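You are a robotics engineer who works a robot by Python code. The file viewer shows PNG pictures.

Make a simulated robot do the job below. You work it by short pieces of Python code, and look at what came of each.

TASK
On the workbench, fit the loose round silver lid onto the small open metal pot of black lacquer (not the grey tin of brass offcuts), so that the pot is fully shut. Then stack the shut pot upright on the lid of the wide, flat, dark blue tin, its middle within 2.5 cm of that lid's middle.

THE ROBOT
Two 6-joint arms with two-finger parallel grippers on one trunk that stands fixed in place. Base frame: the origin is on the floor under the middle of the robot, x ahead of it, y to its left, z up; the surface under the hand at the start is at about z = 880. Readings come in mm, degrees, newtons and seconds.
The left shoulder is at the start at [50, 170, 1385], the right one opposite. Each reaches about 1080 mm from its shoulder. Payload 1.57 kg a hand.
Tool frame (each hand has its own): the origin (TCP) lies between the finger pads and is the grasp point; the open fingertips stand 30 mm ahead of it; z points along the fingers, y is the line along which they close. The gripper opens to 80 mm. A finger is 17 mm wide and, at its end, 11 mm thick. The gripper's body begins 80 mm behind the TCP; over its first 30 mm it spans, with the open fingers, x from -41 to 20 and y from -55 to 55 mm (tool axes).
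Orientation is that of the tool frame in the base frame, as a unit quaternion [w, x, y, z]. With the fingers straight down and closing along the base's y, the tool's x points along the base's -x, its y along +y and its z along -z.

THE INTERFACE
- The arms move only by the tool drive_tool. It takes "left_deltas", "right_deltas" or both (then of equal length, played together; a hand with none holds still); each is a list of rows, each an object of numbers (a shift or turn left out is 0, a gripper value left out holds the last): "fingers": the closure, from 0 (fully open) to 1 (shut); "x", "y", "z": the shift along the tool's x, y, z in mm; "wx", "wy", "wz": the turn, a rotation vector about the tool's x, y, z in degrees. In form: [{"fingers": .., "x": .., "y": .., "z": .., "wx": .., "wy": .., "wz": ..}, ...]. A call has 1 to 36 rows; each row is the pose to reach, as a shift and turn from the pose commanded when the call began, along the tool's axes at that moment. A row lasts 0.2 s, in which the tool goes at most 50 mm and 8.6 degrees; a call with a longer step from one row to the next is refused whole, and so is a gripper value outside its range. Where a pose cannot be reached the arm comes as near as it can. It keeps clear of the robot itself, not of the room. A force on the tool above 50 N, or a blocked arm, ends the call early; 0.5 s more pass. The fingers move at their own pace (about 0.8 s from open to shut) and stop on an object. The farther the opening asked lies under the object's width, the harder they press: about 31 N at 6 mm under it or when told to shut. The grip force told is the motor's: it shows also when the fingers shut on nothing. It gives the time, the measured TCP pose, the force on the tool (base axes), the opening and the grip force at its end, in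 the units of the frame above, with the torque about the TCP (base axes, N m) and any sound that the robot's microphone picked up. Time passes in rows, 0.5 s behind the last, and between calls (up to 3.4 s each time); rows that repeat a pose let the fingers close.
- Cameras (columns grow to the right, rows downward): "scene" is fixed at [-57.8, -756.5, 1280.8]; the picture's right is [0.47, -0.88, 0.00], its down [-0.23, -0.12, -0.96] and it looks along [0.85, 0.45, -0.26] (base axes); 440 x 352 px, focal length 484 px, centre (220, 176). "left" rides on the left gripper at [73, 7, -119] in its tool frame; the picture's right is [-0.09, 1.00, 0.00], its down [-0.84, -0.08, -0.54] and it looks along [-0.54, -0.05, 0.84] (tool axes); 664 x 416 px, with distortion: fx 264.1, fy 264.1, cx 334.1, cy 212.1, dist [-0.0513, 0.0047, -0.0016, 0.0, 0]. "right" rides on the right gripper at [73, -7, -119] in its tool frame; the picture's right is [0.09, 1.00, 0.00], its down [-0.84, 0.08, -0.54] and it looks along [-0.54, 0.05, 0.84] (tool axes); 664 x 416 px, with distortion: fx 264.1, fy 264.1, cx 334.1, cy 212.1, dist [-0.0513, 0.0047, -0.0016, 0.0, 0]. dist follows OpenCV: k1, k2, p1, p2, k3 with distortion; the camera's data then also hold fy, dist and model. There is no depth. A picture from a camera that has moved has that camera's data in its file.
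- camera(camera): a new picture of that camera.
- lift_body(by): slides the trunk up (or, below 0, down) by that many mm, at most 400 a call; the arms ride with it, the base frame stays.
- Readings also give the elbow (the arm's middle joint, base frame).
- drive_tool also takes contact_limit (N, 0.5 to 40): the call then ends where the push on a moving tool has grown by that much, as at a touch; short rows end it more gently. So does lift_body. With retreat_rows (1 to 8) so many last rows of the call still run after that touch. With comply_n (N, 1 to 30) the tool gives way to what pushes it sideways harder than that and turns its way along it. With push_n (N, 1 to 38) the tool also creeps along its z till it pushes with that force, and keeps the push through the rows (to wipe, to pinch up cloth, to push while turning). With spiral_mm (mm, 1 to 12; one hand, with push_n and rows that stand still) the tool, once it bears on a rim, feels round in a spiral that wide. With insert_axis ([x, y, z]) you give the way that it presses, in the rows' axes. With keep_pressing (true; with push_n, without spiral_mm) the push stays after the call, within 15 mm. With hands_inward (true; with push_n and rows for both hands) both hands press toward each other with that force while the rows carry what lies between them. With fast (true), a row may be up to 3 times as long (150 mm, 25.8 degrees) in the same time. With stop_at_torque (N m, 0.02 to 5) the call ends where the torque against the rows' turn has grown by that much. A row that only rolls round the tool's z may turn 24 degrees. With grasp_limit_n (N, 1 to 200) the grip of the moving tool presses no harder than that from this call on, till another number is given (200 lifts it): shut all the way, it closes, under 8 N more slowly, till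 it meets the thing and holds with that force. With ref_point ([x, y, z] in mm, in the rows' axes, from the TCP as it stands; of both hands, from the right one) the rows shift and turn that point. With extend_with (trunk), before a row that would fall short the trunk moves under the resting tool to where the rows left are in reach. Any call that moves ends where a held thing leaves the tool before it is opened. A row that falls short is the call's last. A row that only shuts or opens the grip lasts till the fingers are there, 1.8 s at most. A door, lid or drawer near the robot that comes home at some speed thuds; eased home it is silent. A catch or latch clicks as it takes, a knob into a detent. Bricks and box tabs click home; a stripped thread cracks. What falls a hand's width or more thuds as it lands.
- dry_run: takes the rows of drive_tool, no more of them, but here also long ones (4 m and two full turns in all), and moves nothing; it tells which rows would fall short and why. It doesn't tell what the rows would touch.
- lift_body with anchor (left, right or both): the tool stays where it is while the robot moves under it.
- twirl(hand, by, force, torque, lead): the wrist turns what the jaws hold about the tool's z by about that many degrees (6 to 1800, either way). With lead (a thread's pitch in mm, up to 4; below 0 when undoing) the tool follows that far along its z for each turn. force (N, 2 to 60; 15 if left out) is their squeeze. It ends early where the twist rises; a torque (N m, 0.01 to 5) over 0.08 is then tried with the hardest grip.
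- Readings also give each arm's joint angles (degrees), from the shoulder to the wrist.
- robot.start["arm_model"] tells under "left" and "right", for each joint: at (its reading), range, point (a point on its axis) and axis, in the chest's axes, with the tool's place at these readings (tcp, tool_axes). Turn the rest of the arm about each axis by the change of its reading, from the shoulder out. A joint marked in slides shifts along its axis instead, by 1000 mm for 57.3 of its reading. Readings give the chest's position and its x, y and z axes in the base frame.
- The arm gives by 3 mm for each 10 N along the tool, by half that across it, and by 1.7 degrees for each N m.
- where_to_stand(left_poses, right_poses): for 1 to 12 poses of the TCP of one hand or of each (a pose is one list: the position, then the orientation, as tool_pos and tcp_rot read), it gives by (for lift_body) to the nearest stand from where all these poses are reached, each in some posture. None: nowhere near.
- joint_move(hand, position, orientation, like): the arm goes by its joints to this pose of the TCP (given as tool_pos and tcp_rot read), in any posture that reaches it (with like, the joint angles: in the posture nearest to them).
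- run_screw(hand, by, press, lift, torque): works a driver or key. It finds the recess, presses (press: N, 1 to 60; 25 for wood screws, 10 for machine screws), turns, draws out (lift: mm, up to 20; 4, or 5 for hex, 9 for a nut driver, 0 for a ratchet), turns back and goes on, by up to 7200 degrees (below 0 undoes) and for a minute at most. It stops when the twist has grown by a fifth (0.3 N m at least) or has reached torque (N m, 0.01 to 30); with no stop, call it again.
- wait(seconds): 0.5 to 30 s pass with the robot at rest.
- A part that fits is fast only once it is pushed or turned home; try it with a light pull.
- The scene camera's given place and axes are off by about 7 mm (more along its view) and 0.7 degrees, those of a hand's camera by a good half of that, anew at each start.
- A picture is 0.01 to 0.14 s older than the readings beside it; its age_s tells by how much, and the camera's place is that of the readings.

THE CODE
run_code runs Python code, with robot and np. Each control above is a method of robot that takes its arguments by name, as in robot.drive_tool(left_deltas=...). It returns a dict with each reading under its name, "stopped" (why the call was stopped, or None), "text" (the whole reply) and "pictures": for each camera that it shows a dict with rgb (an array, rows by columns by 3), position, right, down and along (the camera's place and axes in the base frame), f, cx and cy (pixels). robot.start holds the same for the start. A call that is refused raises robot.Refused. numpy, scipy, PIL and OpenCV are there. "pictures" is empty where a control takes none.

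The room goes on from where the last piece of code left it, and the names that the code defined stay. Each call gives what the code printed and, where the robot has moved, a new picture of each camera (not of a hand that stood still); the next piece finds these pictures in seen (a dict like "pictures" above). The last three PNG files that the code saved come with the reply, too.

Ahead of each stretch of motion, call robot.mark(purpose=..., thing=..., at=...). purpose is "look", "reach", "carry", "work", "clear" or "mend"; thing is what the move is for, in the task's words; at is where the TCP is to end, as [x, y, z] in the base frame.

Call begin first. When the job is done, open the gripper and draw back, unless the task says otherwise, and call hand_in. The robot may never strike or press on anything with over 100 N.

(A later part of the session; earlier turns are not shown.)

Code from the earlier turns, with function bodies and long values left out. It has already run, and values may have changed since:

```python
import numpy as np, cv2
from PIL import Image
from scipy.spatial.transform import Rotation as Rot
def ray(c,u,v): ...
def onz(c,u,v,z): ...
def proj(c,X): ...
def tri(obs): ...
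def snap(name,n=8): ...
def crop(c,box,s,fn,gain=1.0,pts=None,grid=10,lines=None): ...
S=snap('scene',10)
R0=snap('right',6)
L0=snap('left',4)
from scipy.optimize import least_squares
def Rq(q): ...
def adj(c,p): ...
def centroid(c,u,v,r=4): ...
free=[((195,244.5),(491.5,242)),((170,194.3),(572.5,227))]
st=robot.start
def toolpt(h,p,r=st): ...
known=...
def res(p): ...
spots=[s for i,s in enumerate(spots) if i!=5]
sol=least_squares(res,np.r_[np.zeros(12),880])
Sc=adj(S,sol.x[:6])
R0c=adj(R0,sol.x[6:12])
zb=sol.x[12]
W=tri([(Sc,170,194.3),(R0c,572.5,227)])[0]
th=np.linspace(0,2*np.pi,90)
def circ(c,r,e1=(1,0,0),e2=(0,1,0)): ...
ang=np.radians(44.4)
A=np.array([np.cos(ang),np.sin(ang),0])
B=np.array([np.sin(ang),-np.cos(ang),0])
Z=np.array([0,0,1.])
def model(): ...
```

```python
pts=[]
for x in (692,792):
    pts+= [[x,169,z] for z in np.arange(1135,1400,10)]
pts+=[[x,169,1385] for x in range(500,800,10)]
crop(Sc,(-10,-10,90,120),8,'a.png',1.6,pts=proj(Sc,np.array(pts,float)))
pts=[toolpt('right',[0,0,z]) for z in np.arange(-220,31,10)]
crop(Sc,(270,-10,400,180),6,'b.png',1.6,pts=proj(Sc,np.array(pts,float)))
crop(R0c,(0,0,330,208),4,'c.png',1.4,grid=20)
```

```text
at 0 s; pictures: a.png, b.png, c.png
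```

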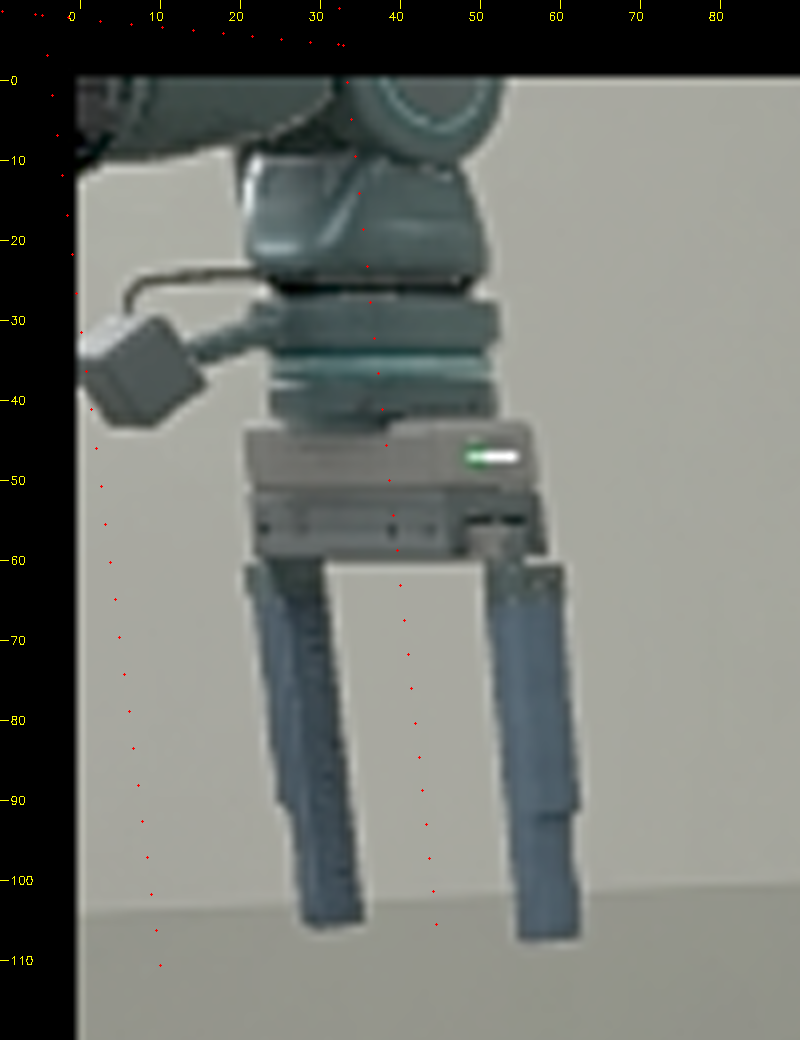

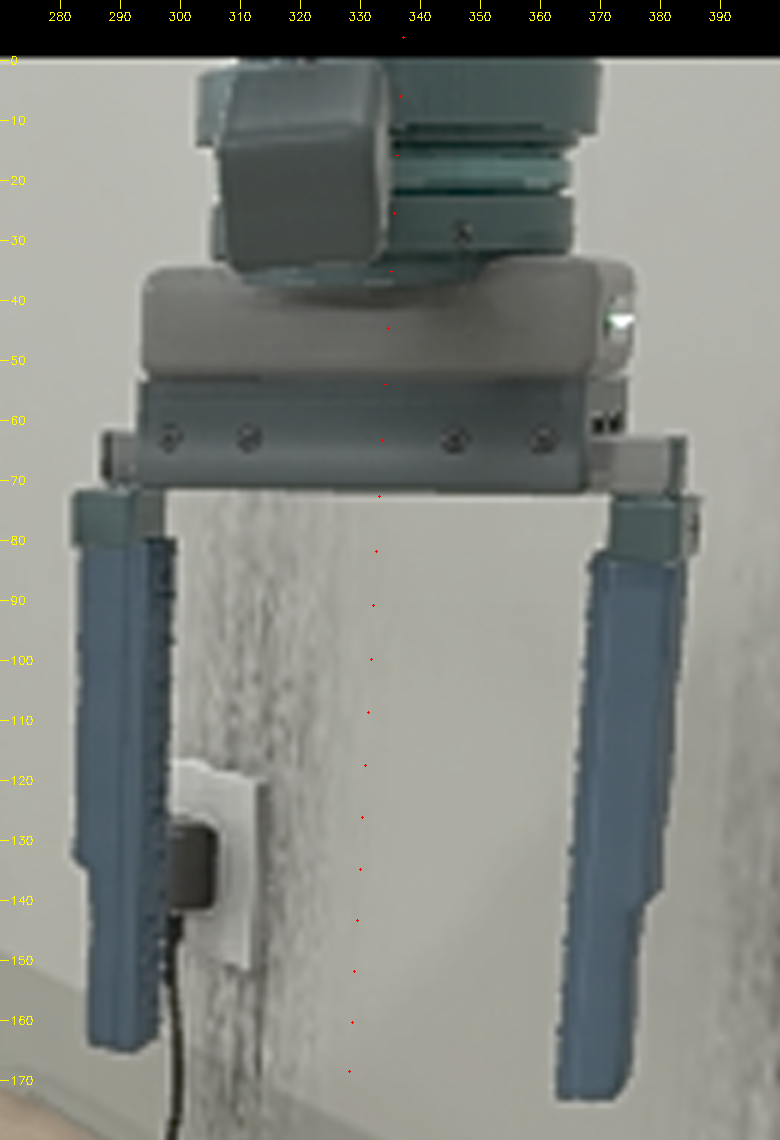

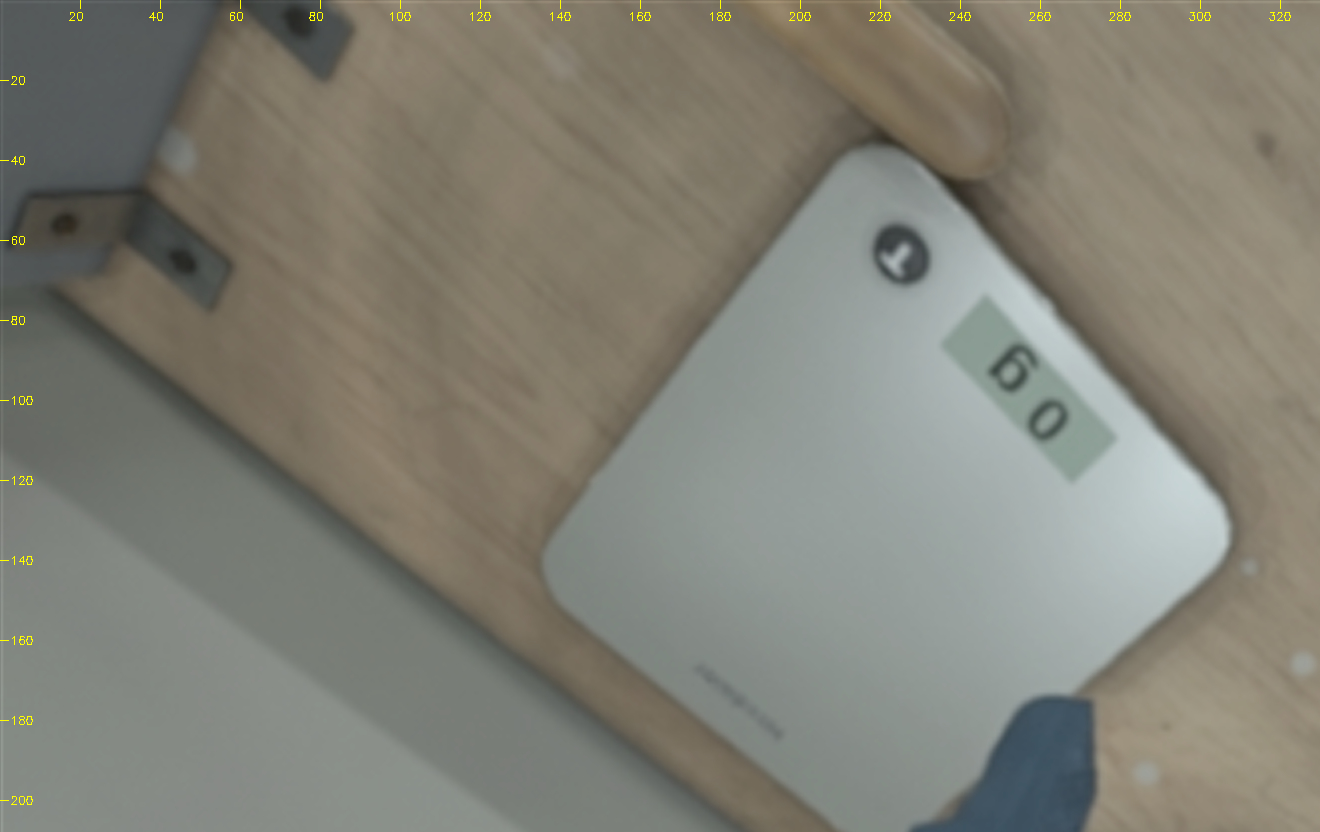

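```python
SH={'right':np.array([50.3,-169.3]),'left':np.array([50.3,170.7])}
def cyl_sdf(X,a0,a1,r):
    d=X-W; a=d@A; rr=np.hypot(d@B,d[:,2]); da=np.maximum(a0-a,a-a1); dr=rr-r
    return np.where((da<0)&(dr<0),np.maximum(da,dr),np.hypot(np.maximum(da,0),np.maximum(dr,0)))
def box_sdf(X,lo,hi):
    d=X-W; q=np.stack([d@A,d@B,X[:,2]],1); e=np.maximum(np.array(lo)-q,q-np.array(hi)); return np.linalg.norm(np.maximum(e,0),axis=1)+np.minimum(e.max(1),0)
def obst(X):
    return {'wheel':cyl_sdf(X,0,32,77),'spindle':cyl_sdf(X,-35,110,10),'motor':cyl_sdf(X,105,310,69),'wheel2':cyl_sdf(X,380,415,77),'base':np.minimum(box_sdf(X,(115,-87,870),(300,87,890)),box_sdf(X,(130,-65,870),(285,65,1044)))}
def boxpts(x,y,z,n=7):
    g=np.array(np.meshgrid(np.linspace(*x,n),np.linspace(*y,n),np.linspace(*z,n))).reshape(3,-1).T; return g
def toolR(xaz,t):
    # tool x toward azimuth xaz, wrist leaning toward +x by t (camera underneath)
    e=np.array([np.cos(np.radians(xaz)),np.sin(np.radians(xaz)),0]); t=np.radians(t)
    z=-(np.sin(t)*e+np.cos(t)*Z); x=np.cos(t)*e-np.sin(t)*Z
    return np.stack([x,np.cross(z,x),z],1)
def clear(tcp,Rm,rb=50):
    parts={'fing':(np.vstack([boxpts((-8.5,8.5),(40,55),(-80,30)),boxpts((-8.5,8.5),(-55,-40),(-80,30))]),0),
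      'body':(np.vstack([boxpts((-41,20),(-46,46),(-122,-80),11),boxpts((-20,20),(-56,56),(-95,-70))]),0),
      'wrist':(np.array([[0,0,z] for z in np.linspace(-130,-220,12)]),38),'cam':(np.array([[80,-7,-130.]]),27)}
    out={}
    for k,(p,r) in parts.items():
        o=obst(tcp+p@Rm.T); n=min(o,key=lambda n:o[n].min()); out[k]=(n,round(o[n].min()-r))
    w=tcp-220*Rm[:,2]; s=np.r_[SH['right'],w[2]]; L=np.linalg.norm(w-s); ss=np.linspace(0,L,150)
    X=w+np.outer(ss,(s-w)/L); rad=np.where(ss<90,40,rb); o=obst(X); n=min(o,key=lambda n:(o[n]-rad).min()); out['boom']=(n,round((o[n]-rad).min()))
    return out
LID=np.array([628,-376,879.]);POT=np.array([791,-313,929.])
for t in (25,30,35):
  for az in (-110,-95,-80):
    Rm=toolR(az,t); 
    print('lid',t,az,clear(LID-30*Rm[:,2]+Z*4,Rm),' +20:',min(v[1] for v in clear(LID-30*Rm[:,2]+Z*24,Rm).values()))
for t,az in ((0,-50),(0,-62),(25,-11),(25,-45),(30,-100)):
    Rm=toolR(az,t);print('pot',t,az,clear(POT-30*Rm[:,2],Rm))
for xy in ((615,-440),(610,-455),(600,-465),(640,-465)):
    Rm=toolR(-95,0);print('regrip',xy,clear(np.r_[xy,909],Rm))
```

```text
lid 25 -110 {'fing': ('wheel', 32), 'body': ('wheel', 0), 'wrist': ('wheel', 13), 'cam': ('wheel', 101), 'boom': ('spindle', 43)}  +20: -4
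lid 25 -95 {'fing': ('wheel', 39), 'body': ('wheel', 3), 'wrist': ('wheel', 15), 'cam': ('wheel', 104), 'boom': ('spindle', 38)}  +20: -2
lid 25 -80 {'fing': ('wheel', 45), 'body': ('wheel', 6), 'wrist': ('wheel', 18), 'cam': ('wheel', 107), 'boom': ('wheel', 25)}  +20: 1
lid 30 -110 {'fing': ('wheel', 39), 'body': ('wheel', 9), 'wrist': ('wheel', 26), 'cam': ('wheel', 113), 'boom': ('spindle', 51)}  +20: 5
lid 30 -95 {'fing': ('wheel', 46), 'body': ('wheel', 13), 'wrist': ('wheel', 28), 'cam': ('wheel', 115), 'boom': ('spindle', 44)}  +20: 6
lid 30 -80 {'fing': ('base', 50), 'body': ('wheel', 16), 'wrist': ('wheel', 31), 'cam': ('wheel', 119), 'boom': ('spindle', 32)}  +20: 10
lid 35 -110 {'fing': ('wheel', 46), 'body': ('wheel', 19), 'wrist': ('wheel', 39), 'cam': ('wheel', 124), 'boom': ('spindle', 60)}  +20: 15
lid 35 -95 {'fing': ('wheel', 53), 'body': ('wheel', 23), 'wrist': ('wheel', 41), 'cam': ('wheel', 127), 'boom': ('spindle', 51)}  +20: 17
lid 35 -80 {'fing': ('base', 51), 'body': ('wheel', 26), 'wrist': ('wheel', 44), 'cam': ('wheel', 130), 'boom': ('spindle', 36)}  +20: 20
pot 0 -50 {'fing': ('base', 57), 'body': ('motor', 27), 'wrist': ('motor', 41), 'cam': ('motor', 130), 'boom': ('wheel', 17)}
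pot 0 -62 {'fing': ('motor', 48), 'body': ('motor', 19), 'wrist': ('motor', 41), 'cam': ('motor', 128), 'boom': ('wheel', 17)}
pot 25 -11 {'fing': ('base', 38), 'body': ('motor', 53), 'wrist': ('motor', 92), 'cam': ('motor', 156), 'boom': ('motor', -4)}
pot 25 -45 {'fing': ('base', 62), 'body': ('motor', 81), 'wrist': ('motor', 104), 'cam': ('motor', 185), 'boom': ('wheel', -15)}
pot 30 -100 {'fing': ('base', 27), 'body': ('motor', 46), 'wrist': ('motor', 82), 'cam': ('wheel', 132), 'boom': ('wheel', -19)}
regrip (615, -440) {'fing': ('wheel', 59), 'body': ('wheel', 9), 'wrist': ('wheel', 11), 'cam': ('wheel', 102), 'boom': ('wheel', 20)}
regrip (610, -455) {'fing': ('wheel', 74), 'body': ('wheel', 25), 'wrist': ('wheel', 27), 'cam': ('wheel', 118), 'boom': ('wheel', 32)}
regrip (600, -465) {'fing': ('wheel', 81), 'body': ('wheel', 35), 'wrist': ('wheel', 39), 'cam': ('wheel', 129), 'boom': ('wheel', 44)}
regrip (640, -465) {'fing': ('wheel', 72), 'body': ('wheel', 32), 'wrist': ('wheel', 39), 'cam': ('wheel', 129), 'boom': ('wheel', 22)}
at 0 s; pictures: none, as the robot has not moved
```

```python
print('cork',[np.round(onz(R0c,u,v,905)[:2]) for u,v in ((345,180),(371,164),(395,199),(370,214))])
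print('green',[np.round(onz(R0c,u,v,900)[:2]) for u,v in ((344,281),(356,276),(378,306),(367,311))])
last=robot.start
def pose(h='right',r=None):
    r=r or last; return np.array(r[h+'_tool_pos'],float),Rq(r[h+'_tcp_rot']).as_matrix()
def ev(az): return np.array([np.cos(np.radians(az)),np.sin(np.radians(az)),0])
def rows_from(p0,R0_,poses,fing=None):
    rows=[]
    for i,(p,Rm) in enumerate(poses):
        d=R0_.T@(p-p0); w=np.degrees(Rot.from_matrix(R0_.T@Rm).as_rotvec())
        row=dict(x=d[0],y=d[1],z=d[2],wx=w[0],wy=w[1],wz=w[2]); row={k:round(float(v),3) for k,v in row.items()}
        if fing is not None: row['fingers']=float(fing if np.isscalar(fing) else fing[i])
        rows.append(row)
    return rows
def ease(n):
    s=np.arange(1,n+1)/n; return 0.5-0.5*np.cos(np.pi*s)
def show(r):
    global last; last=r
    p,Rm=pose('right',r)
    print('stopped',r['stopped'],'| tcp',p,'tip',np.round(p+30*Rm[:,2],1),'xaz',round(np.degrees(np.arctan2(Rm[1,0],Rm[0,0])),1),'zaxis',np.round(Rm[:,2],4),'y_z',round(Rm[2,1],4),'F',r['right_wrist_force'],'T',r['right_wrist_torque'],'w',r['right_grip_width'],r['right_gripper_force'],'chest',r['chest position'],'j',r['right_joint angles'])
p0,Rr=pose(); w0=p0-220*Rr[:,2]
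AZ,T=-100,35
w1=np.r_[(LID+(40+250*np.sin(np.radians(T)))*ev(AZ))[:2],w0[2]]
n=17; poses=[]
for s in ease(n):
    Rm=toolR(180+s*(360+AZ-180),s*T); poses.append((w0+s*(w1-w0)+220*Rm[:,2],Rm))
rr=rows_from(p0,Rr,poses,0); lr=[{'x':float(270*s)} for s in ease(n)]
print(robot.dry_run(right_deltas=rr,left_deltas=lr)['text'])
pe,Re=poses[-1]
print([ (dz,min(v[1] for v in clear(pe-Z*dz,Re).values())) for dz in range(0,300,20)])
print(pe,w1)
```

```text
cork [array([ 598., -588.]), array([ 568., -552.]), array([ 624., -504.]), array([ 657., -540.])]
green [array([ 826., -565.]), array([ 810., -542.]), array([ 899., -481.]), array([ 918., -503.])]
every row is in reach
[(0, 81), (20, 65), (40, 51), (60, 40), (80, 35), (100, 34), (120, 34), (140, 34), (160, 34), (180, 34), (200, 35), (220, 41), (240, 52), (260, 54), (280, 56)]
[ 618.06605781 -432.33818576 1202.98479026] [ 596.15394716 -556.60794049 1383.19824001]
at 0 s; pictures: scene
```

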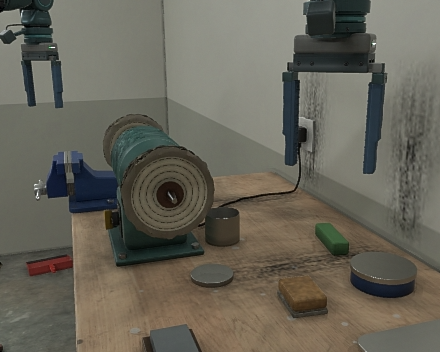

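```python
robot.mark(purpose='reach',thing='loose round silver lid',at=[624,-393,908])
r=robot.drive_tool(right_deltas=rr,left_deltas=lr); show(r); print(r['text'])
R1=snap('right',6); r1=r; S1=snap('scene',6)
crop(R1,(0,0,664,416),2,'a.png',1.3,grid=40,pts=proj(R1,model()))
```

```text
stopped None | tcp [ 617.3 -431.5 1203.8] tip [ 620.3 -414.6 1179.2] xaz -100.0 zaxis [ 0.101   0.565  -0.8189] y_z -0.001 F [0.4, -0.5, 0.1] T [-0.03, 0.02, -0.01] w 79.9 0.2 chest [1.7, -0.0, 1383.6] j [35.4, 0.0, 7.5, 7.8, 32.5, -104.1, -111.3]
time_s: 4.5
left_tool_pos: [523.6, 169.4, 1163.1]
left_tcp_rot: [-0.001, -0.001, 1.0, 0.001]
left_wrist_force: [-1.0, 0.6, 0.5]
left_wrist_torque: [0.02, -0.02, 0.0]
left_grip_width: 79.8
left_gripper_force: 0.1
left_joint angles: [0.0, 0.0, 1.7, 2.5, -0.1, -90.1, 0.0]
left_elbow: [421.1, 173.4, 1385.3]
right_tool_pos: [617.3, -431.5, 1203.8]
right_tcp_rot: [0.231, -0.613, 0.731, 0.193]
right_wrist_force: [0.4, -0.5, 0.1]
right_wrist_torque: [-0.03, 0.02, -0.01]
right_grip_width: 79.9
right_gripper_force: 0.2
right_joint angles: [35.4, 0.0, 7.5, 7.8, 32.5, -104.1, -111.3]
right_elbow: [511.0, -497.5, 1383.6]
left joints allow a turn about the tool's z of: [170.0, -170.0]
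right joints allow a turn about the tool's z of: [280.0, -60.0]
trunk travel left (down, up): [-890.0, 80.0]
chest position: [1.7, -0.0, 1383.6]
chest axes: [[1.0, 0.0, -0.001], [0.0, 1.0, 0.0006], [0.001, -0.0006, 1.0]]
at 5 s; pictures: scene, right, left, a.png
```

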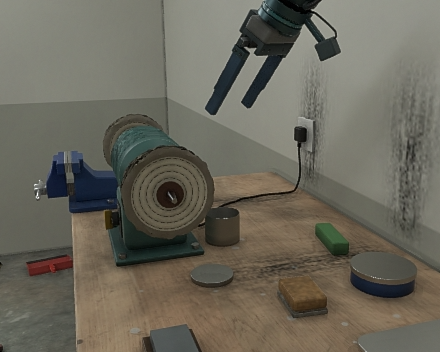

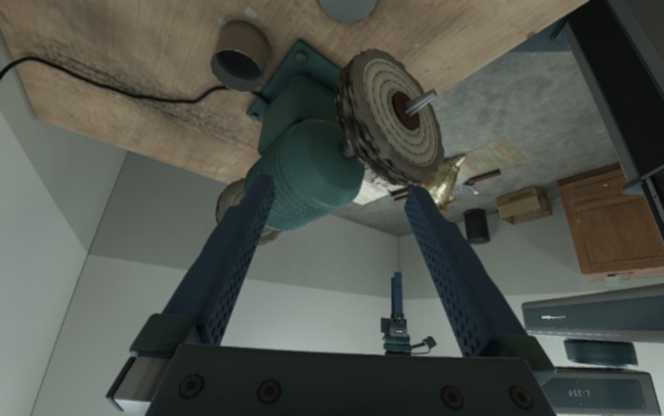

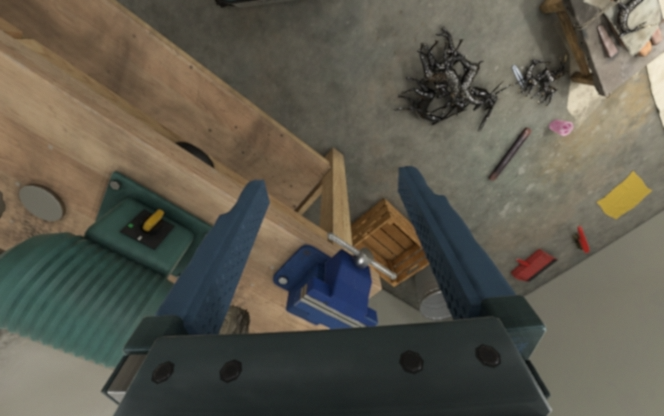

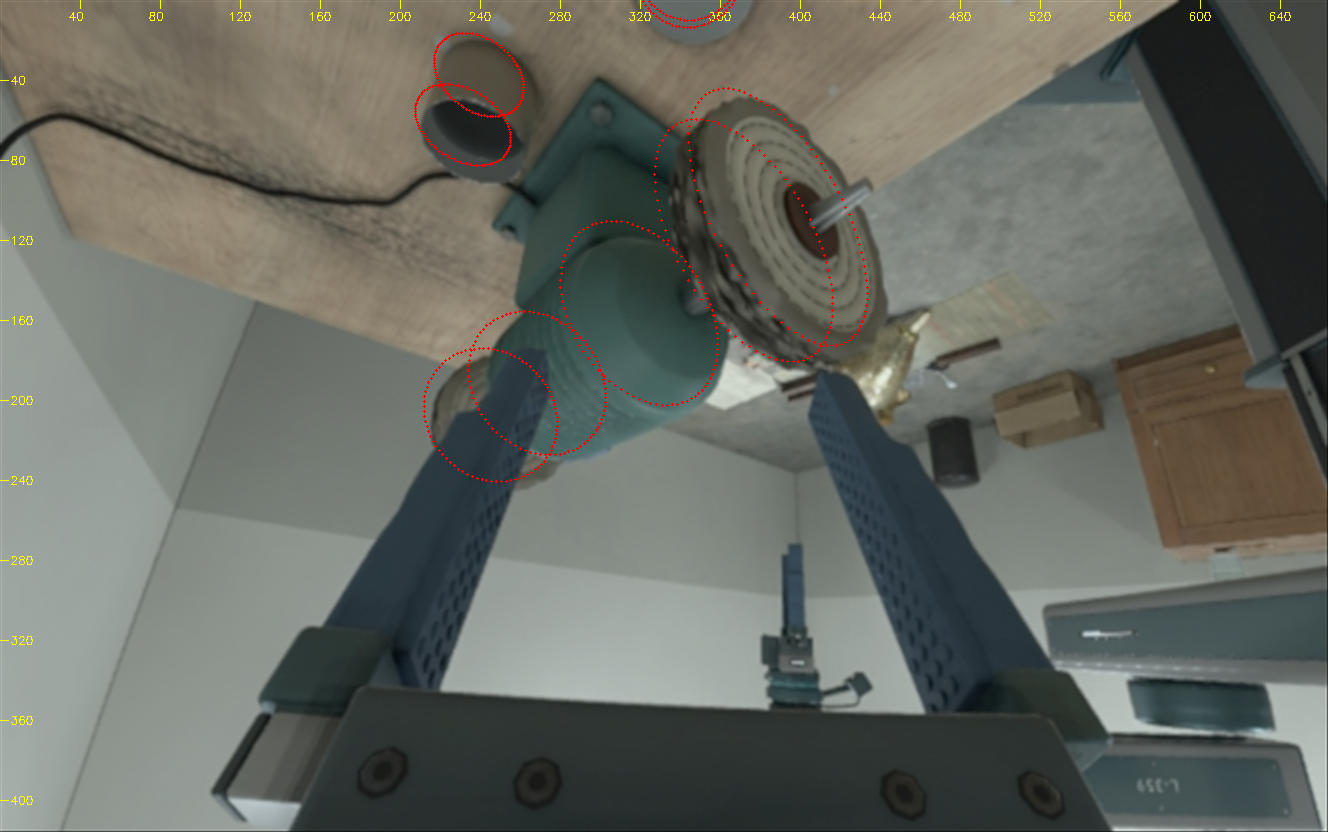

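```python
L1=snap('left',4)
crop(R1,(190,0,460,140),5,'a.png',1.5,grid=20)
fp=[toolpt('right',[x,y,z],r1) for x in (-8.5,8.5) for y in (-40,40,-51,51) for z in (30,0,-30,-60)]
crop(R1,(200,150,490,300),5,'b.png',1.8,grid=20,pts=proj(R1,np.array(fp)))
bp=np.array([[x,170,1385+dz] for x in range(0,540,20) for dz in (0,-50)],float)
crop(R1,(370,260,664,416),4.5,'c.png',1.6,grid=20,pts=proj(R1,bp))
```

```text
at 5 s; pictures: a.png, b.png, c.png
```

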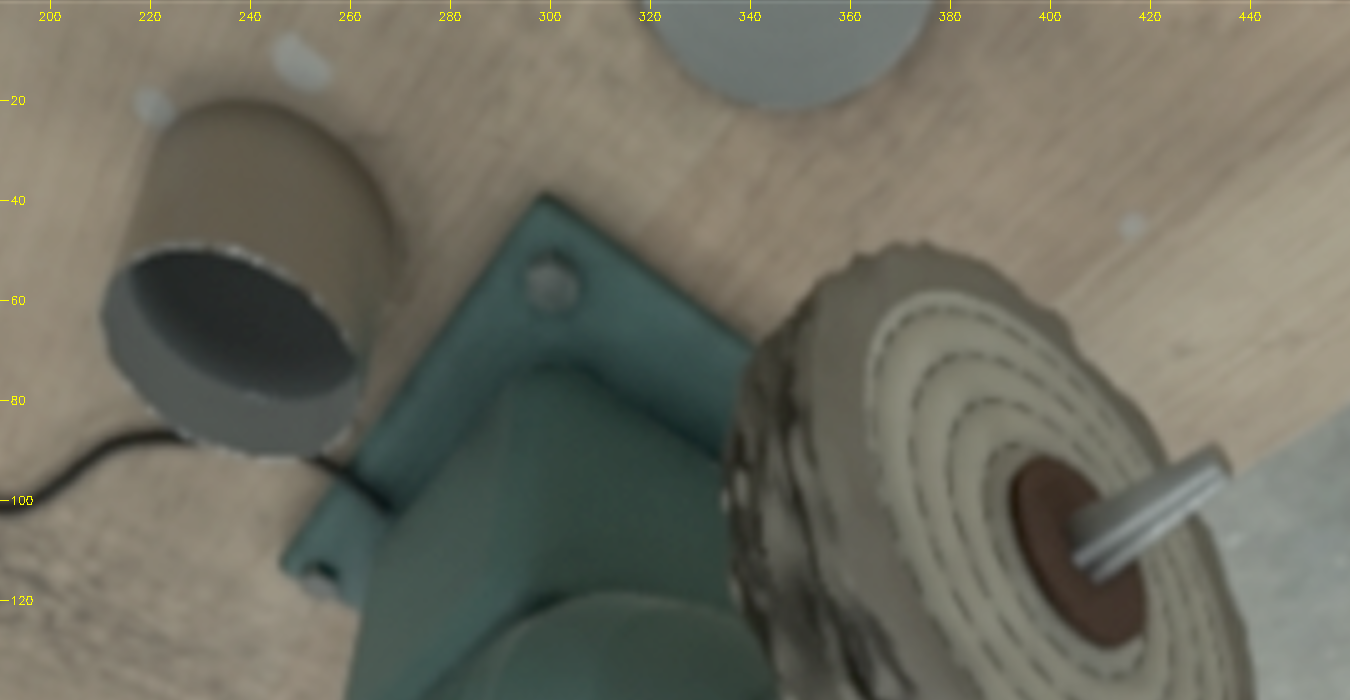

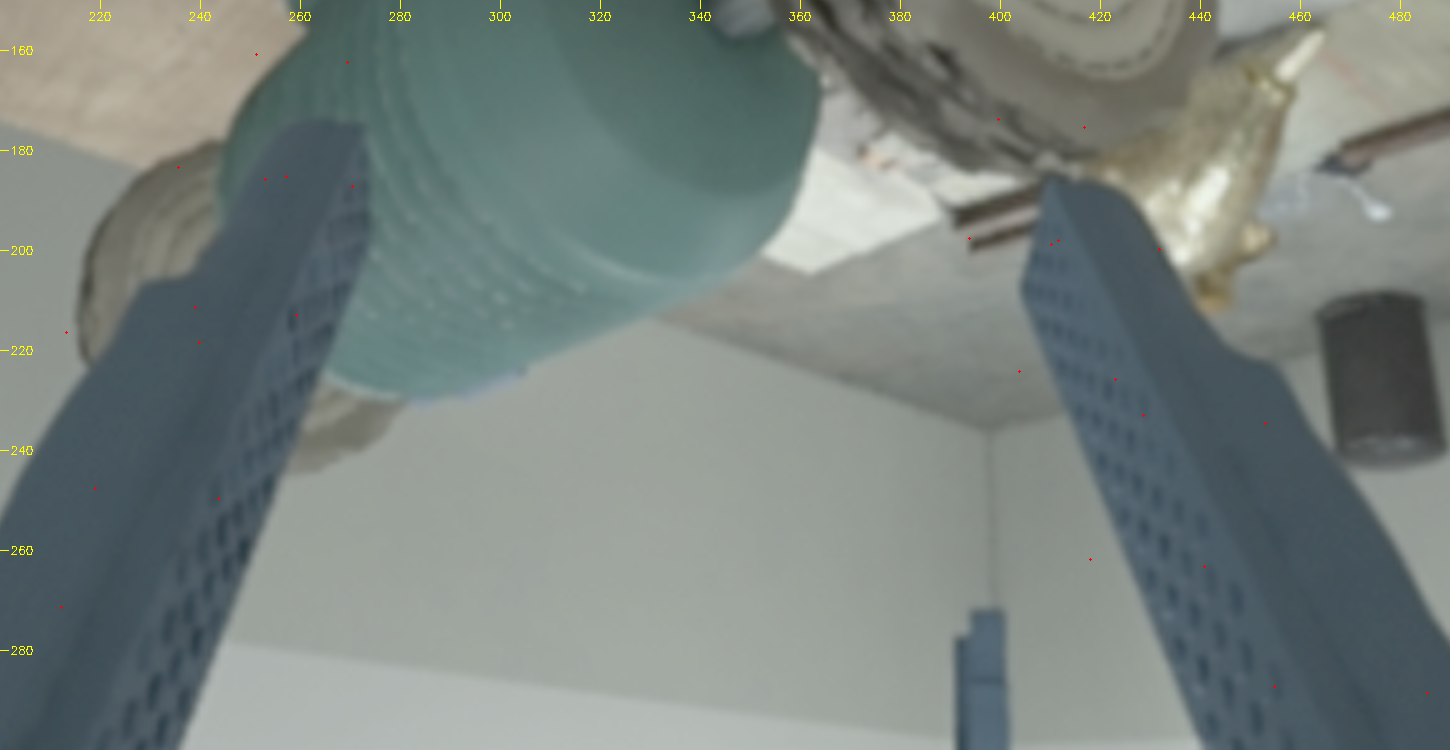

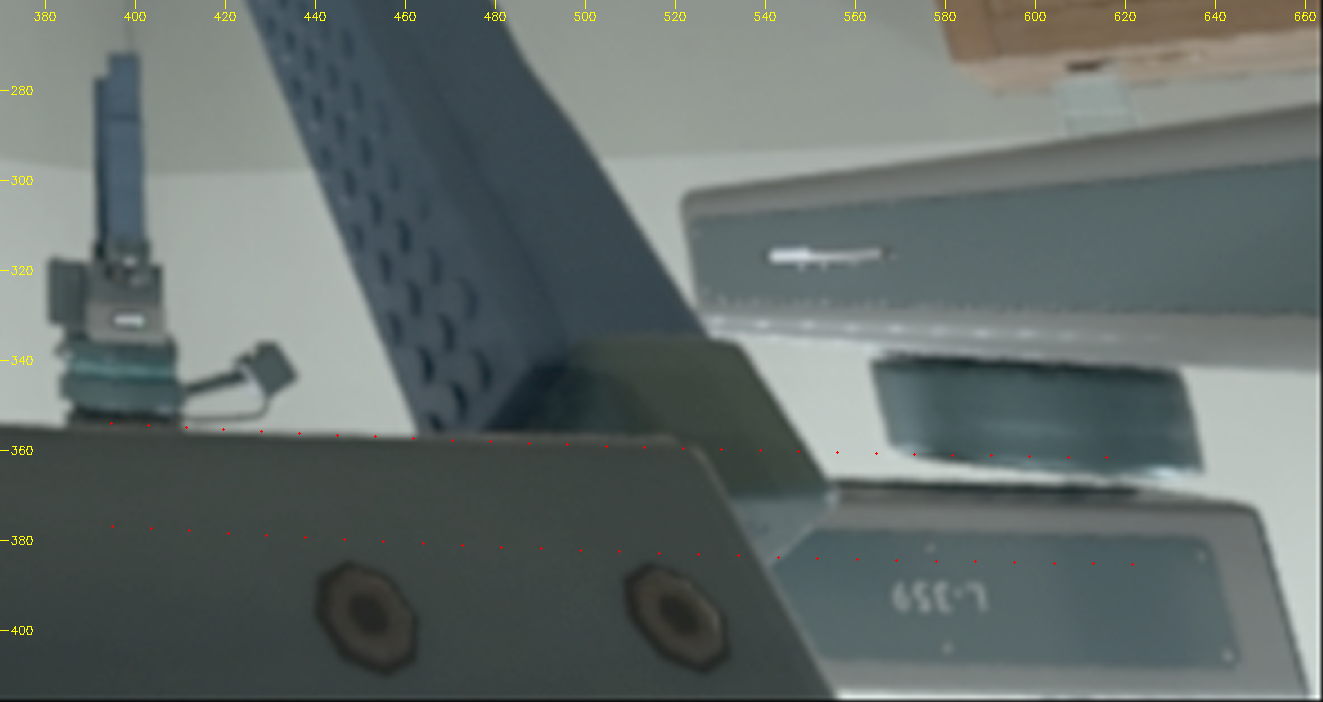

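```python
crop(S1,(195,0,350,125),8,'a.png',1.5,grid=10,pts=proj(Sc,np.array([toolpt('right',[x,y,30],r1) for x in (-8.5,8.5) for y in (-40,40,-51,51)])))
crop(L1,(0,150,200,290),6,'b.png',1.4,grid=20)
crop(R0,(120,20,400,260),4,'c.png',1.3,grid=20)
print(centroid(S,235,247.5,2),centroid(R1,250,12.5,6),centroid(R1,416.5,45,3))
```

```text
(np.float64(235.20785876993168), np.float64(247.4886104783599)) (np.float64(249.94722286241065), np.float64(12.446032111853727)) (np.float64(416.3937598736178), np.float64(45.16666666666667))
at 5 s; pictures: a.png, b.png, c.png
```

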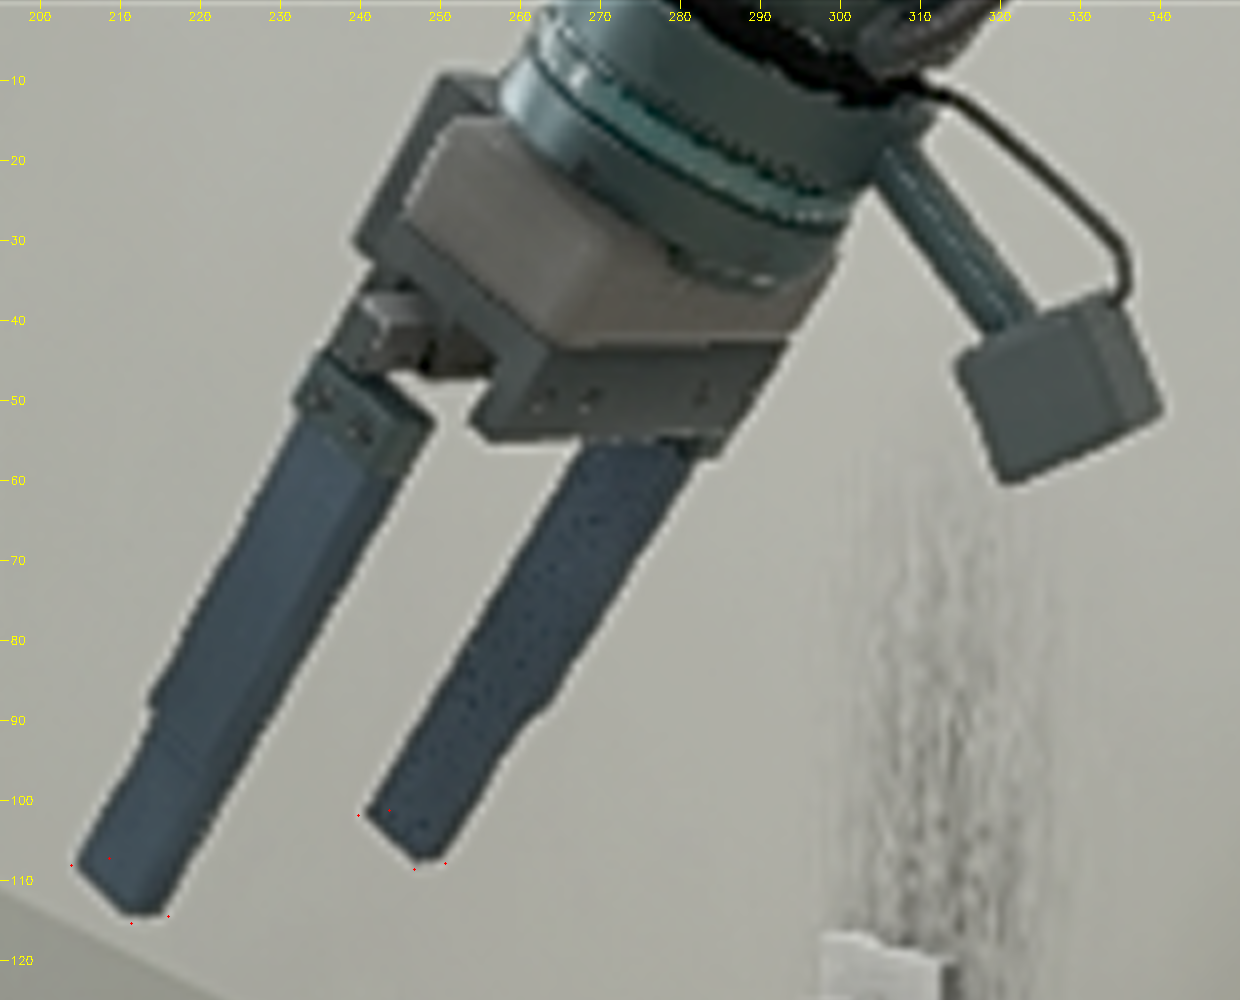

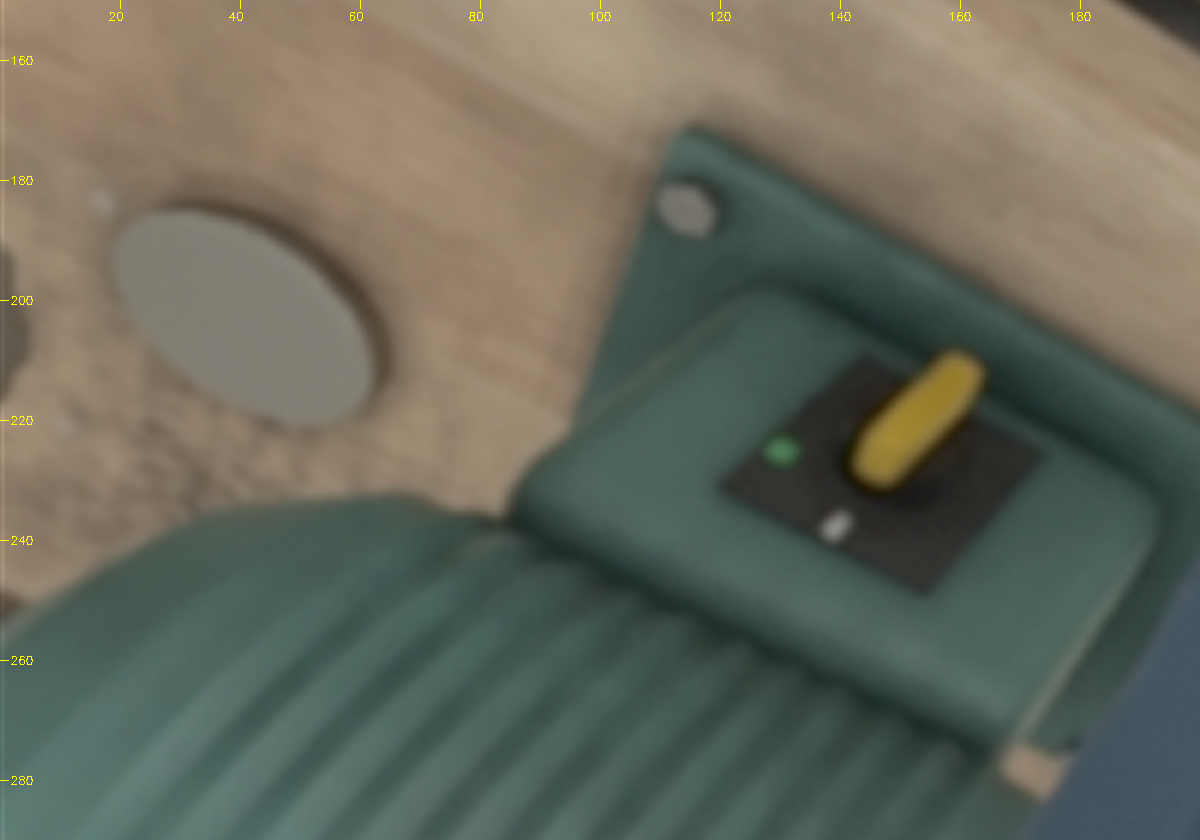

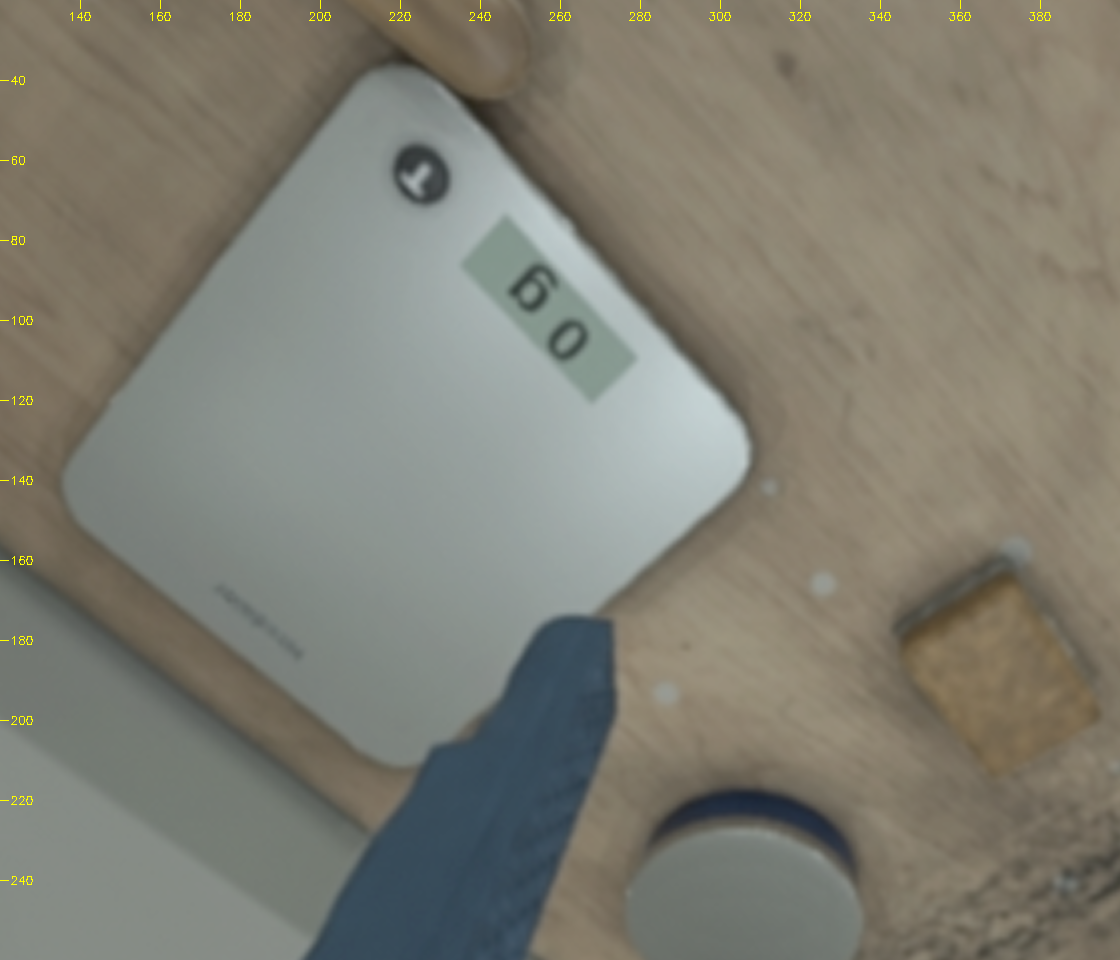

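```python
V={'S':(S,'s',None),'R0':(R0,'r',pose('right',st)[1]),'R1':(R1,'r',pose('right',r1)[1]),'L1':(L1,'l',pose('left',r1)[1])}
def cam(v,p):
    c,k,Rm=V[v] if isinstance(v,str) else v
    if k=='s': return adj(c,p[0:6])
    q=p[6:12] if k=='r' else p[12:18]
    return adj(c,np.r_[Rm@q[:3],Rm@q[3:]])
PT={}  # name: (on_bench, [(view,u,v)])
for i,(a,b) in enumerate(spots): PT['sp%d'%i]=(True,[('S',*a),('R0',*b)])
PT['sp0'][1].append(('L1',17.5,183.3)); PT['sp5'][1].append(('L1',11.8,220.5)); PT['sp1'][1].append(('R1',416.4,45.2))
PT['sp5']=(True,[('S',*spots[5][0]),('L1',11.8,220.5)])
PT['sppot']=(True,[('S',235.2,247.5),('R1',249.9,12.4)])
PT['bolt']=(False,[('S',195,243.5),('R0',491.5,242),('R1',300.5,57.2)])
PT['bolt2']=(False,[('S',122.3,254.3),('L1',114.5,185)])
PT['washer']=(False,[('S',170,194.3),('R0',572.5,227),('R1',406,110.3)])
PT['tip']=(False,[('S',174.3,200.7),('R0',564.5,208),('R1',434,92.5)])
# known tool points: (view, hand, reading, point, uv, sigma)
KN=[('S','right',st,[0,45.5,30],(290.3,164.6),0.8),('S','right',st,[0,-45.5,30],(368.7,172.6),0.8),('S','left',st,[0,45.5,30],(31.5,105.8),0.7),('S','left',st,[0,-45.5,30],(58.6,107),0.7),
    ('S','right',r1,[0,45.5,30],(210.2,111.0),0.8),('S','right',r1,[0,-45.5,30],(245.7,104.6),0.8),
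    ('R1','right',r1,[8.5,-40,30],(272.5,174.7),1.5),('R1','right',r1,[-8.5,-40,30],(274,198),1.5),('R1','right',r1,[8.5,40,30],(408.7,185.7),1.5),('R1','right',r1,[-8.5,40,30],(404,207.7),1.5),
    ('R1','left',r1,[0,-45.5,30],(397.3,271.5),1.0)]
CI={}  # circle name: [init(x,y,z,r), [(view, uv array)]]
def ba(verbose=True):
    names=list(PT); cn=list(CI)
    X0=[tri([(cam(v,pba),u,w) for v,u,w in PT[n][1]])[0] for n in names]
    x0=np.r_[pba[:21],np.ravel(X0),np.ravel([CI[n][0] for n in cn])]
    def f(p):
        C={v:cam(v,p) for v in V}
        o=[p[0:3]/6,p[3:6]/0.6,p[6:9]/3.5,p[9:12]/0.5,p[12:15]/3.5,p[15:18]/0.5,[(p[18]-880)/4,p[19]/1.5,p[20]/1.0]]
        for i,n in enumerate(names):
            X=p[21+3*i:24+3*i]
            if PT[n][0]: o.append([(X[2]-p[18])/0.3])
            for v,u,w in PT[n][1]: o.append((proj(C[v],X)[0]-(u,w))/(0.5 if PT[n][0] else 0.8))
        for v,h,rd,q,uv,sg in KN:
            q=np.array(q,float)+[0,np.sign(q[1])*p[20]*(abs(q[1])==40),p[19]]; o.append((proj(C[v],toolpt(h,q,rd))[0]-uv)/sg)
        k=21+3*len(names)
        for i,n in enumerate(cn):
            x,y,z,rad=p[k+4*i:k+4*i+4]
            for v,uv in CI[n][1]: o.append(circres(C[v],uv,(x,y,z,rad))/0.4*np.sqrt(min(1,6/len(uv))))
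        return np.concatenate(o)
    s=least_squares(f,x0,loss='soft_l1',f_scale=1.5); p=s.x
    if verbose:
        print('scene',np.round(p[:6],2),'right',np.round(p[6:12],2),'left',np.round(p[12:18],2),'zb,dz,dy',np.round(p[18:21],2),'cost',round(s.cost,1),len(s.fun))
        C={v:cam(v,p) for v in V}
        for i,n in enumerate(names): print(n,np.round(p[21+3*i:24+3*i],1),[(v,np.round(proj(C[v],p[21+3*i:24+3*i])[0]-(u,w),1).tolist()) for v,u,w in PT[n][1]])
        print([ (v,np.round(proj(C[v],toolpt(h,np.array(q,float)+[0,np.sign(q[1])*p[20]*(abs(q[1])==40),p[19]],rd))[0]-uv,1).tolist()) for v,h,rd,q,uv,sg in KN])
    k=21+3*len(names)
    for i,n in enumerate(cn):
        CI[n][0]=p[k+4*i:k+4*i+4]; print(n,np.round(CI[n][0],1),[(v,round(float(np.mean(circres(cam(v,p),uv,CI[n][0]))),2),round(float(np.std(circres(cam(v,p),uv,CI[n][0]))),2)) for v,uv in CI[n][1]])
    return p[:21]
tt=np.linspace(0,2*np.pi,241)
def circres(c,uv,cr):
    x,y,z,rad=cr; q=proj(c,np.stack([x+rad*np.cos(tt),y+rad*np.sin(tt),z+0*tt],1)); cen=q.mean(0)
    uv=np.asarray(uv,float); d=np.linalg.norm(uv[:,None]-0.5*(q[None,:-1]+q[None,1:]),axis=2); j=d.argmin(1)
    t=q[j+1]-q[j]; nrm=np.stack([t[:,1],-t[:,0]],1); nrm/=np.linalg.norm(nrm,axis=1)[:,None]; nrm*=np.sign(((q[j]-cen)*nrm).sum(1))[:,None]
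    return ((uv-q[j])*nrm).sum(1)
pba=np.r_[np.zeros(18),880,0,0]
pba=ba()
```

```text
scene [ 7.    5.46 -3.21  0.55  0.36 -0.23] right [ 4.15 -3.09  5.19  0.24 -0.04  0.51] left [ 0.52 -0.92  1.56 -0.63  0.53  0.37] zb,dz,dy [879.12  -1.06   1.07] cost 57.4 104
sp0 [ 586.8 -404.2  879.1] [('S', [-0.2, 0.3]), ('R0', [0.1, -0.2]), ('L1', [-0.2, 1.3])]
sp1 [ 532.1 -292.5  879.1] [('S', [0.2, 0.2]), ('R0', [0.1, 0.0]), ('R1', [-0.0, 0.1])]
sp2 [ 433.7 -353.8  879.1] [('S', [0.0, 0.0]), ('R0', [0.0, 0.0])]
sp3 [ 640.6 -683.4  879.2] [('S', [-0.2, 0.3]), ('R0', [-0.2, 0.2])]
sp4 [ 584.7 -619.3  879.2] [('S', [-0.1, 0.2]), ('R0', [-0.0, 0.2])]
sp5 [ 645.4 -465.7  879.1] [('S', [0.4, -10.3]), ('L1', [0.2, -5.6])]
sppot [ 761.5 -356.5  879.1] [('S', [-0.2, -0.2]), ('R1', [-0.0, -0.1])]
bolt [ 701.7 -299.   899.1] [('S', [0.2, 0.3]), ('R0', [0.5, 0.5]), ('R1', [0.1, -0.3])]
bolt2 [ 600.7 -200.5  898.5] [('S', [0.0, -0.0]), ('L1', [0.0, -0.0])]
washer [ 562.7 -337.8 1045.6] [('S', [-0.2, -0.0]), ('R0', [-0.6, -0.0]), ('R1', [0.2, 0.5])]
tip [ 539.3 -361.4 1045.5] [('S', [-0.0, -0.2]), ('R0', [-0.1, -0.2]), ('R1', [-0.1, 0.1])]
[('S', [1.1, -0.4]), ('S', [-0.6, -0.2]), ('S', [-0.0, -0.3]), ('S', [0.2, 0.4]), ('S', [0.2, 0.3]), ('S', [-0.2, 0.1]), ('R1', [0.5, -1.1]), ('R1', [0.1, 0.3]), ('R1', [0.4, -1.3]), ('R1', [-1.2, 0.3]), ('R1', [0.0, -0.3])]
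at 5 s; pictures: none, as the robot has not moved
```

```python
from scipy.ndimage import map_coordinates
del PT['sp5']
def edges(c,cr,arcs=None,k=3.0,n=48,sign=0,minq=2.0):
    x,y,z,rad=cr; a=np.linspace(0,360,n,endpoint=False); out=[]
    im=c['rgb'].astype(float)
    for an in a:
        if arcs is not None and not any(((an-a0)%360)<=((a1-a0)%360) for a0,a1 in arcs): continue
        q=proj(c,np.array([[x,y,z]])+rad*np.stack([ev(an-1),ev(an),ev(an+1)])); t=q[2]-q[0]; nr=np.array([t[1],-t[0]])/np.linalg.norm(t); t/=np.linalg.norm(t)
        if (q[1]-proj(c,[x,y,z])[0])@nr<0: nr=-nr
        s=np.arange(-k-0.5,k+0.51,0.1); prof=0
        if not(k+2<q[1][0]<im.shape[1]-k-2 and k+2<q[1][1]<im.shape[0]-k-2): continue
        for o in (-1,0,1):
            pp=q[1]+np.outer(s,nr)+o*t*0.7; prof=prof+np.stack([map_coordinates(im[...,ch],[pp[:,1],pp[:,0]],order=1) for ch in range(3)],1)/3
        g=prof[10:]-prof[:-10]; ss=s[5:-5]
        if sign=='chroma': m=g[:,0]-g[:,2]
        elif sign=='-chroma': m=g[:,2]-g[:,0]
        else: m=np.linalg.norm(g,axis=1) if sign==0 else sign*g.mean(1)
        j=m.argmax()
        if j in (0,len(m)-1) or m[j]<minq: continue
        lo,hi=max(0,j-10),min(len(m),j+11); w=np.clip(m[lo:hi]-0.7*m[j],0,None)
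        out.append(q[1]+nr*(w@ss[lo:hi])/w.sum())
    return np.array(out)
pba=ba(False)
lid0=[626,-377,887.5,37]; pot0=[787,-315,938,35.5]; tin0=[735,-646,914,52]
CI={'lid':[lid0,[]],'pot':[pot0,[]],'tin':[tin0,[]]}
for it in range(2):
    C={v:cam(v,pba) for v in V}
    CI['lid'][1]=[('S',edges(C['S'],CI['lid'][0],[(-60,115)],2.5,sign='chroma')),('R0',edges(C['R0'],CI['lid'][0],[(-30,170)],3,sign='chroma')),('R1',edges(C['R1'],CI['lid'][0],None,4,sign='chroma')),('L1',edges(C['L1'],CI['lid'][0],[(200,20)],3,sign='chroma'))]
    CI['pot'][1]=[('S',edges(C['S'],CI['pot'][0],[(-60,60)],2.5,sign=1)),('R1',edges(C['R1'],CI['pot'][0],[(-30,110)],3,sign='chroma')),('R1',edges(C['R1'],CI['pot'][0],[(170,290)],3,sign=-1*-1))]
    CI['tin'][1]=[('S',edges(C['S'],CI['tin'][0],[(-70,90)],2.5,sign='chroma')),('R0',edges(C['R0'],CI['tin'][0],[(-100,80)],3,sign='chroma'))]
    pba=ba(it==1)
def ov(v,p=None): 
    c=cam(v,pba); return np.vstack([proj(c,circ(CI[n][0][:3],CI[n][0][3])) for n in CI])
def ed(v): return np.vstack([uv for n in CI for vv,uv in CI[n][1] if vv==v and len(uv)])
crop(S,(180,195,430,305),5.5,'a.png',1.3,pts=ov('S'),grid=20); crop(R1,(190,0,400,110),6,'b.png',1.4,pts=np.vstack([ov('R1')]),grid=20); crop(R0,(265,170,500,280),6,'c.png',1.4,pts=ov('R0'),grid=20)
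```

```text
lid [ 626.8 -375.7  888.9   37.5] [('S', 0.01, 0.08), ('R0', -0.06, 0.25), ('R1', 0.04, 0.14), ('L1', 0.02, 0.35)]
pot [ 787.1 -312.5  939.5   35.4] [('S', 0.01, 0.43), ('R1', 0.0, 0.27), ('R1', -0.03, 0.2)]
tin [ 736.2 -644.1  914.3   53.5] [('S', -0.01, 0.29), ('R0', 0.02, 0.24)]
scene [ 8.45  5.26 -2.49  0.61  0.43 -0.19] right [ 4.21 -3.18  5.03  0.14 -0.04  0.6 ] left [ 1.59  0.81  1.65 -0.35  0.58  0.08] zb,dz,dy [880.22  -1.46   1.03] cost 36.5 286
sp0 [ 587.1 -404.1  880.2] [('S', [-0.0, 0.0]), ('R0', [0.1, -0.1]), ('L1', [-0.1, 0.3])]
sp1 [ 531.8 -292.8  880.3] [('S', [0.2, 0.1]), ('R0', [0.0, -0.4]), ('R1', [-0.3, 0.2])]
sp2 [ 434.  -353.6  880.2] [('S', [-0.0, -0.1]), ('R0', [-0.0, -0.1])]
sp3 [ 639.8 -682.9  880.2] [('S', [-0.2, 0.2]), ('R0', [-0.2, 0.2])]
sp4 [ 584.2 -619.   880.2] [('S', [-0.1, 0.1]), ('R0', [-0.1, 0.1])]
sppot [ 760.2 -357.1  880.2] [('S', [-0.0, -0.2]), ('R1', [0.0, -0.0])]
bolt [ 700.9 -299.7  900.3] [('S', [0.4, 0.2]), ('R0', [0.5, 0.1]), ('R1', [-0.0, -0.1])]
bolt2 [ 601.3 -200.3  899.3] [('S', [0.1, -0.1]), ('L1', [0.1, -0.2])]
washer [ 562.6 -338.4 1046.6] [('S', [-0.1, -0.1]), ('R0', [-0.6, -0.3]), ('R1', [0.1, 0.6])]
tip [ 539.2 -361.9 1046.5] [('S', [0.1, -0.3]), ('R0', [-0.1, -0.4]), ('R1', [-0.1, 0.2])]
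[('S', [1.0, -0.3]), ('S', [-0.6, -0.1]), ('S', [-0.1, -0.2]), ('S', [0.1, 0.5]), ('S', [0.1, 0.3]), ('S', [-0.2, 0.1]), ('R1', [0.4, -0.7]), ('R1', [0.0, 0.7]), ('R1', [0.4, -1.2]), ('R1', [-1.2, 0.4]), ('R1', [0.0, -0.3])]
lid [ 626.8 -375.7  888.9   37.5] [('S', -0.0, 0.09), ('R0', -0.08, 0.23), ('R1', 0.06, 0.17), ('L1', 0.02, 0.34)]
pot [ 786.7 -312.1  939.9   35.6] [('S', 0.04, 0.56), ('R1', 0.13, 0.8), ('R1', 0.06, 0.58)]
tin [ 735.2 -644.   914.9   53.5] [('S', 0.02, 0.48), ('R0', 0.0, 0.18)]
at 5 s; pictures: a.png, b.png, c.png
```

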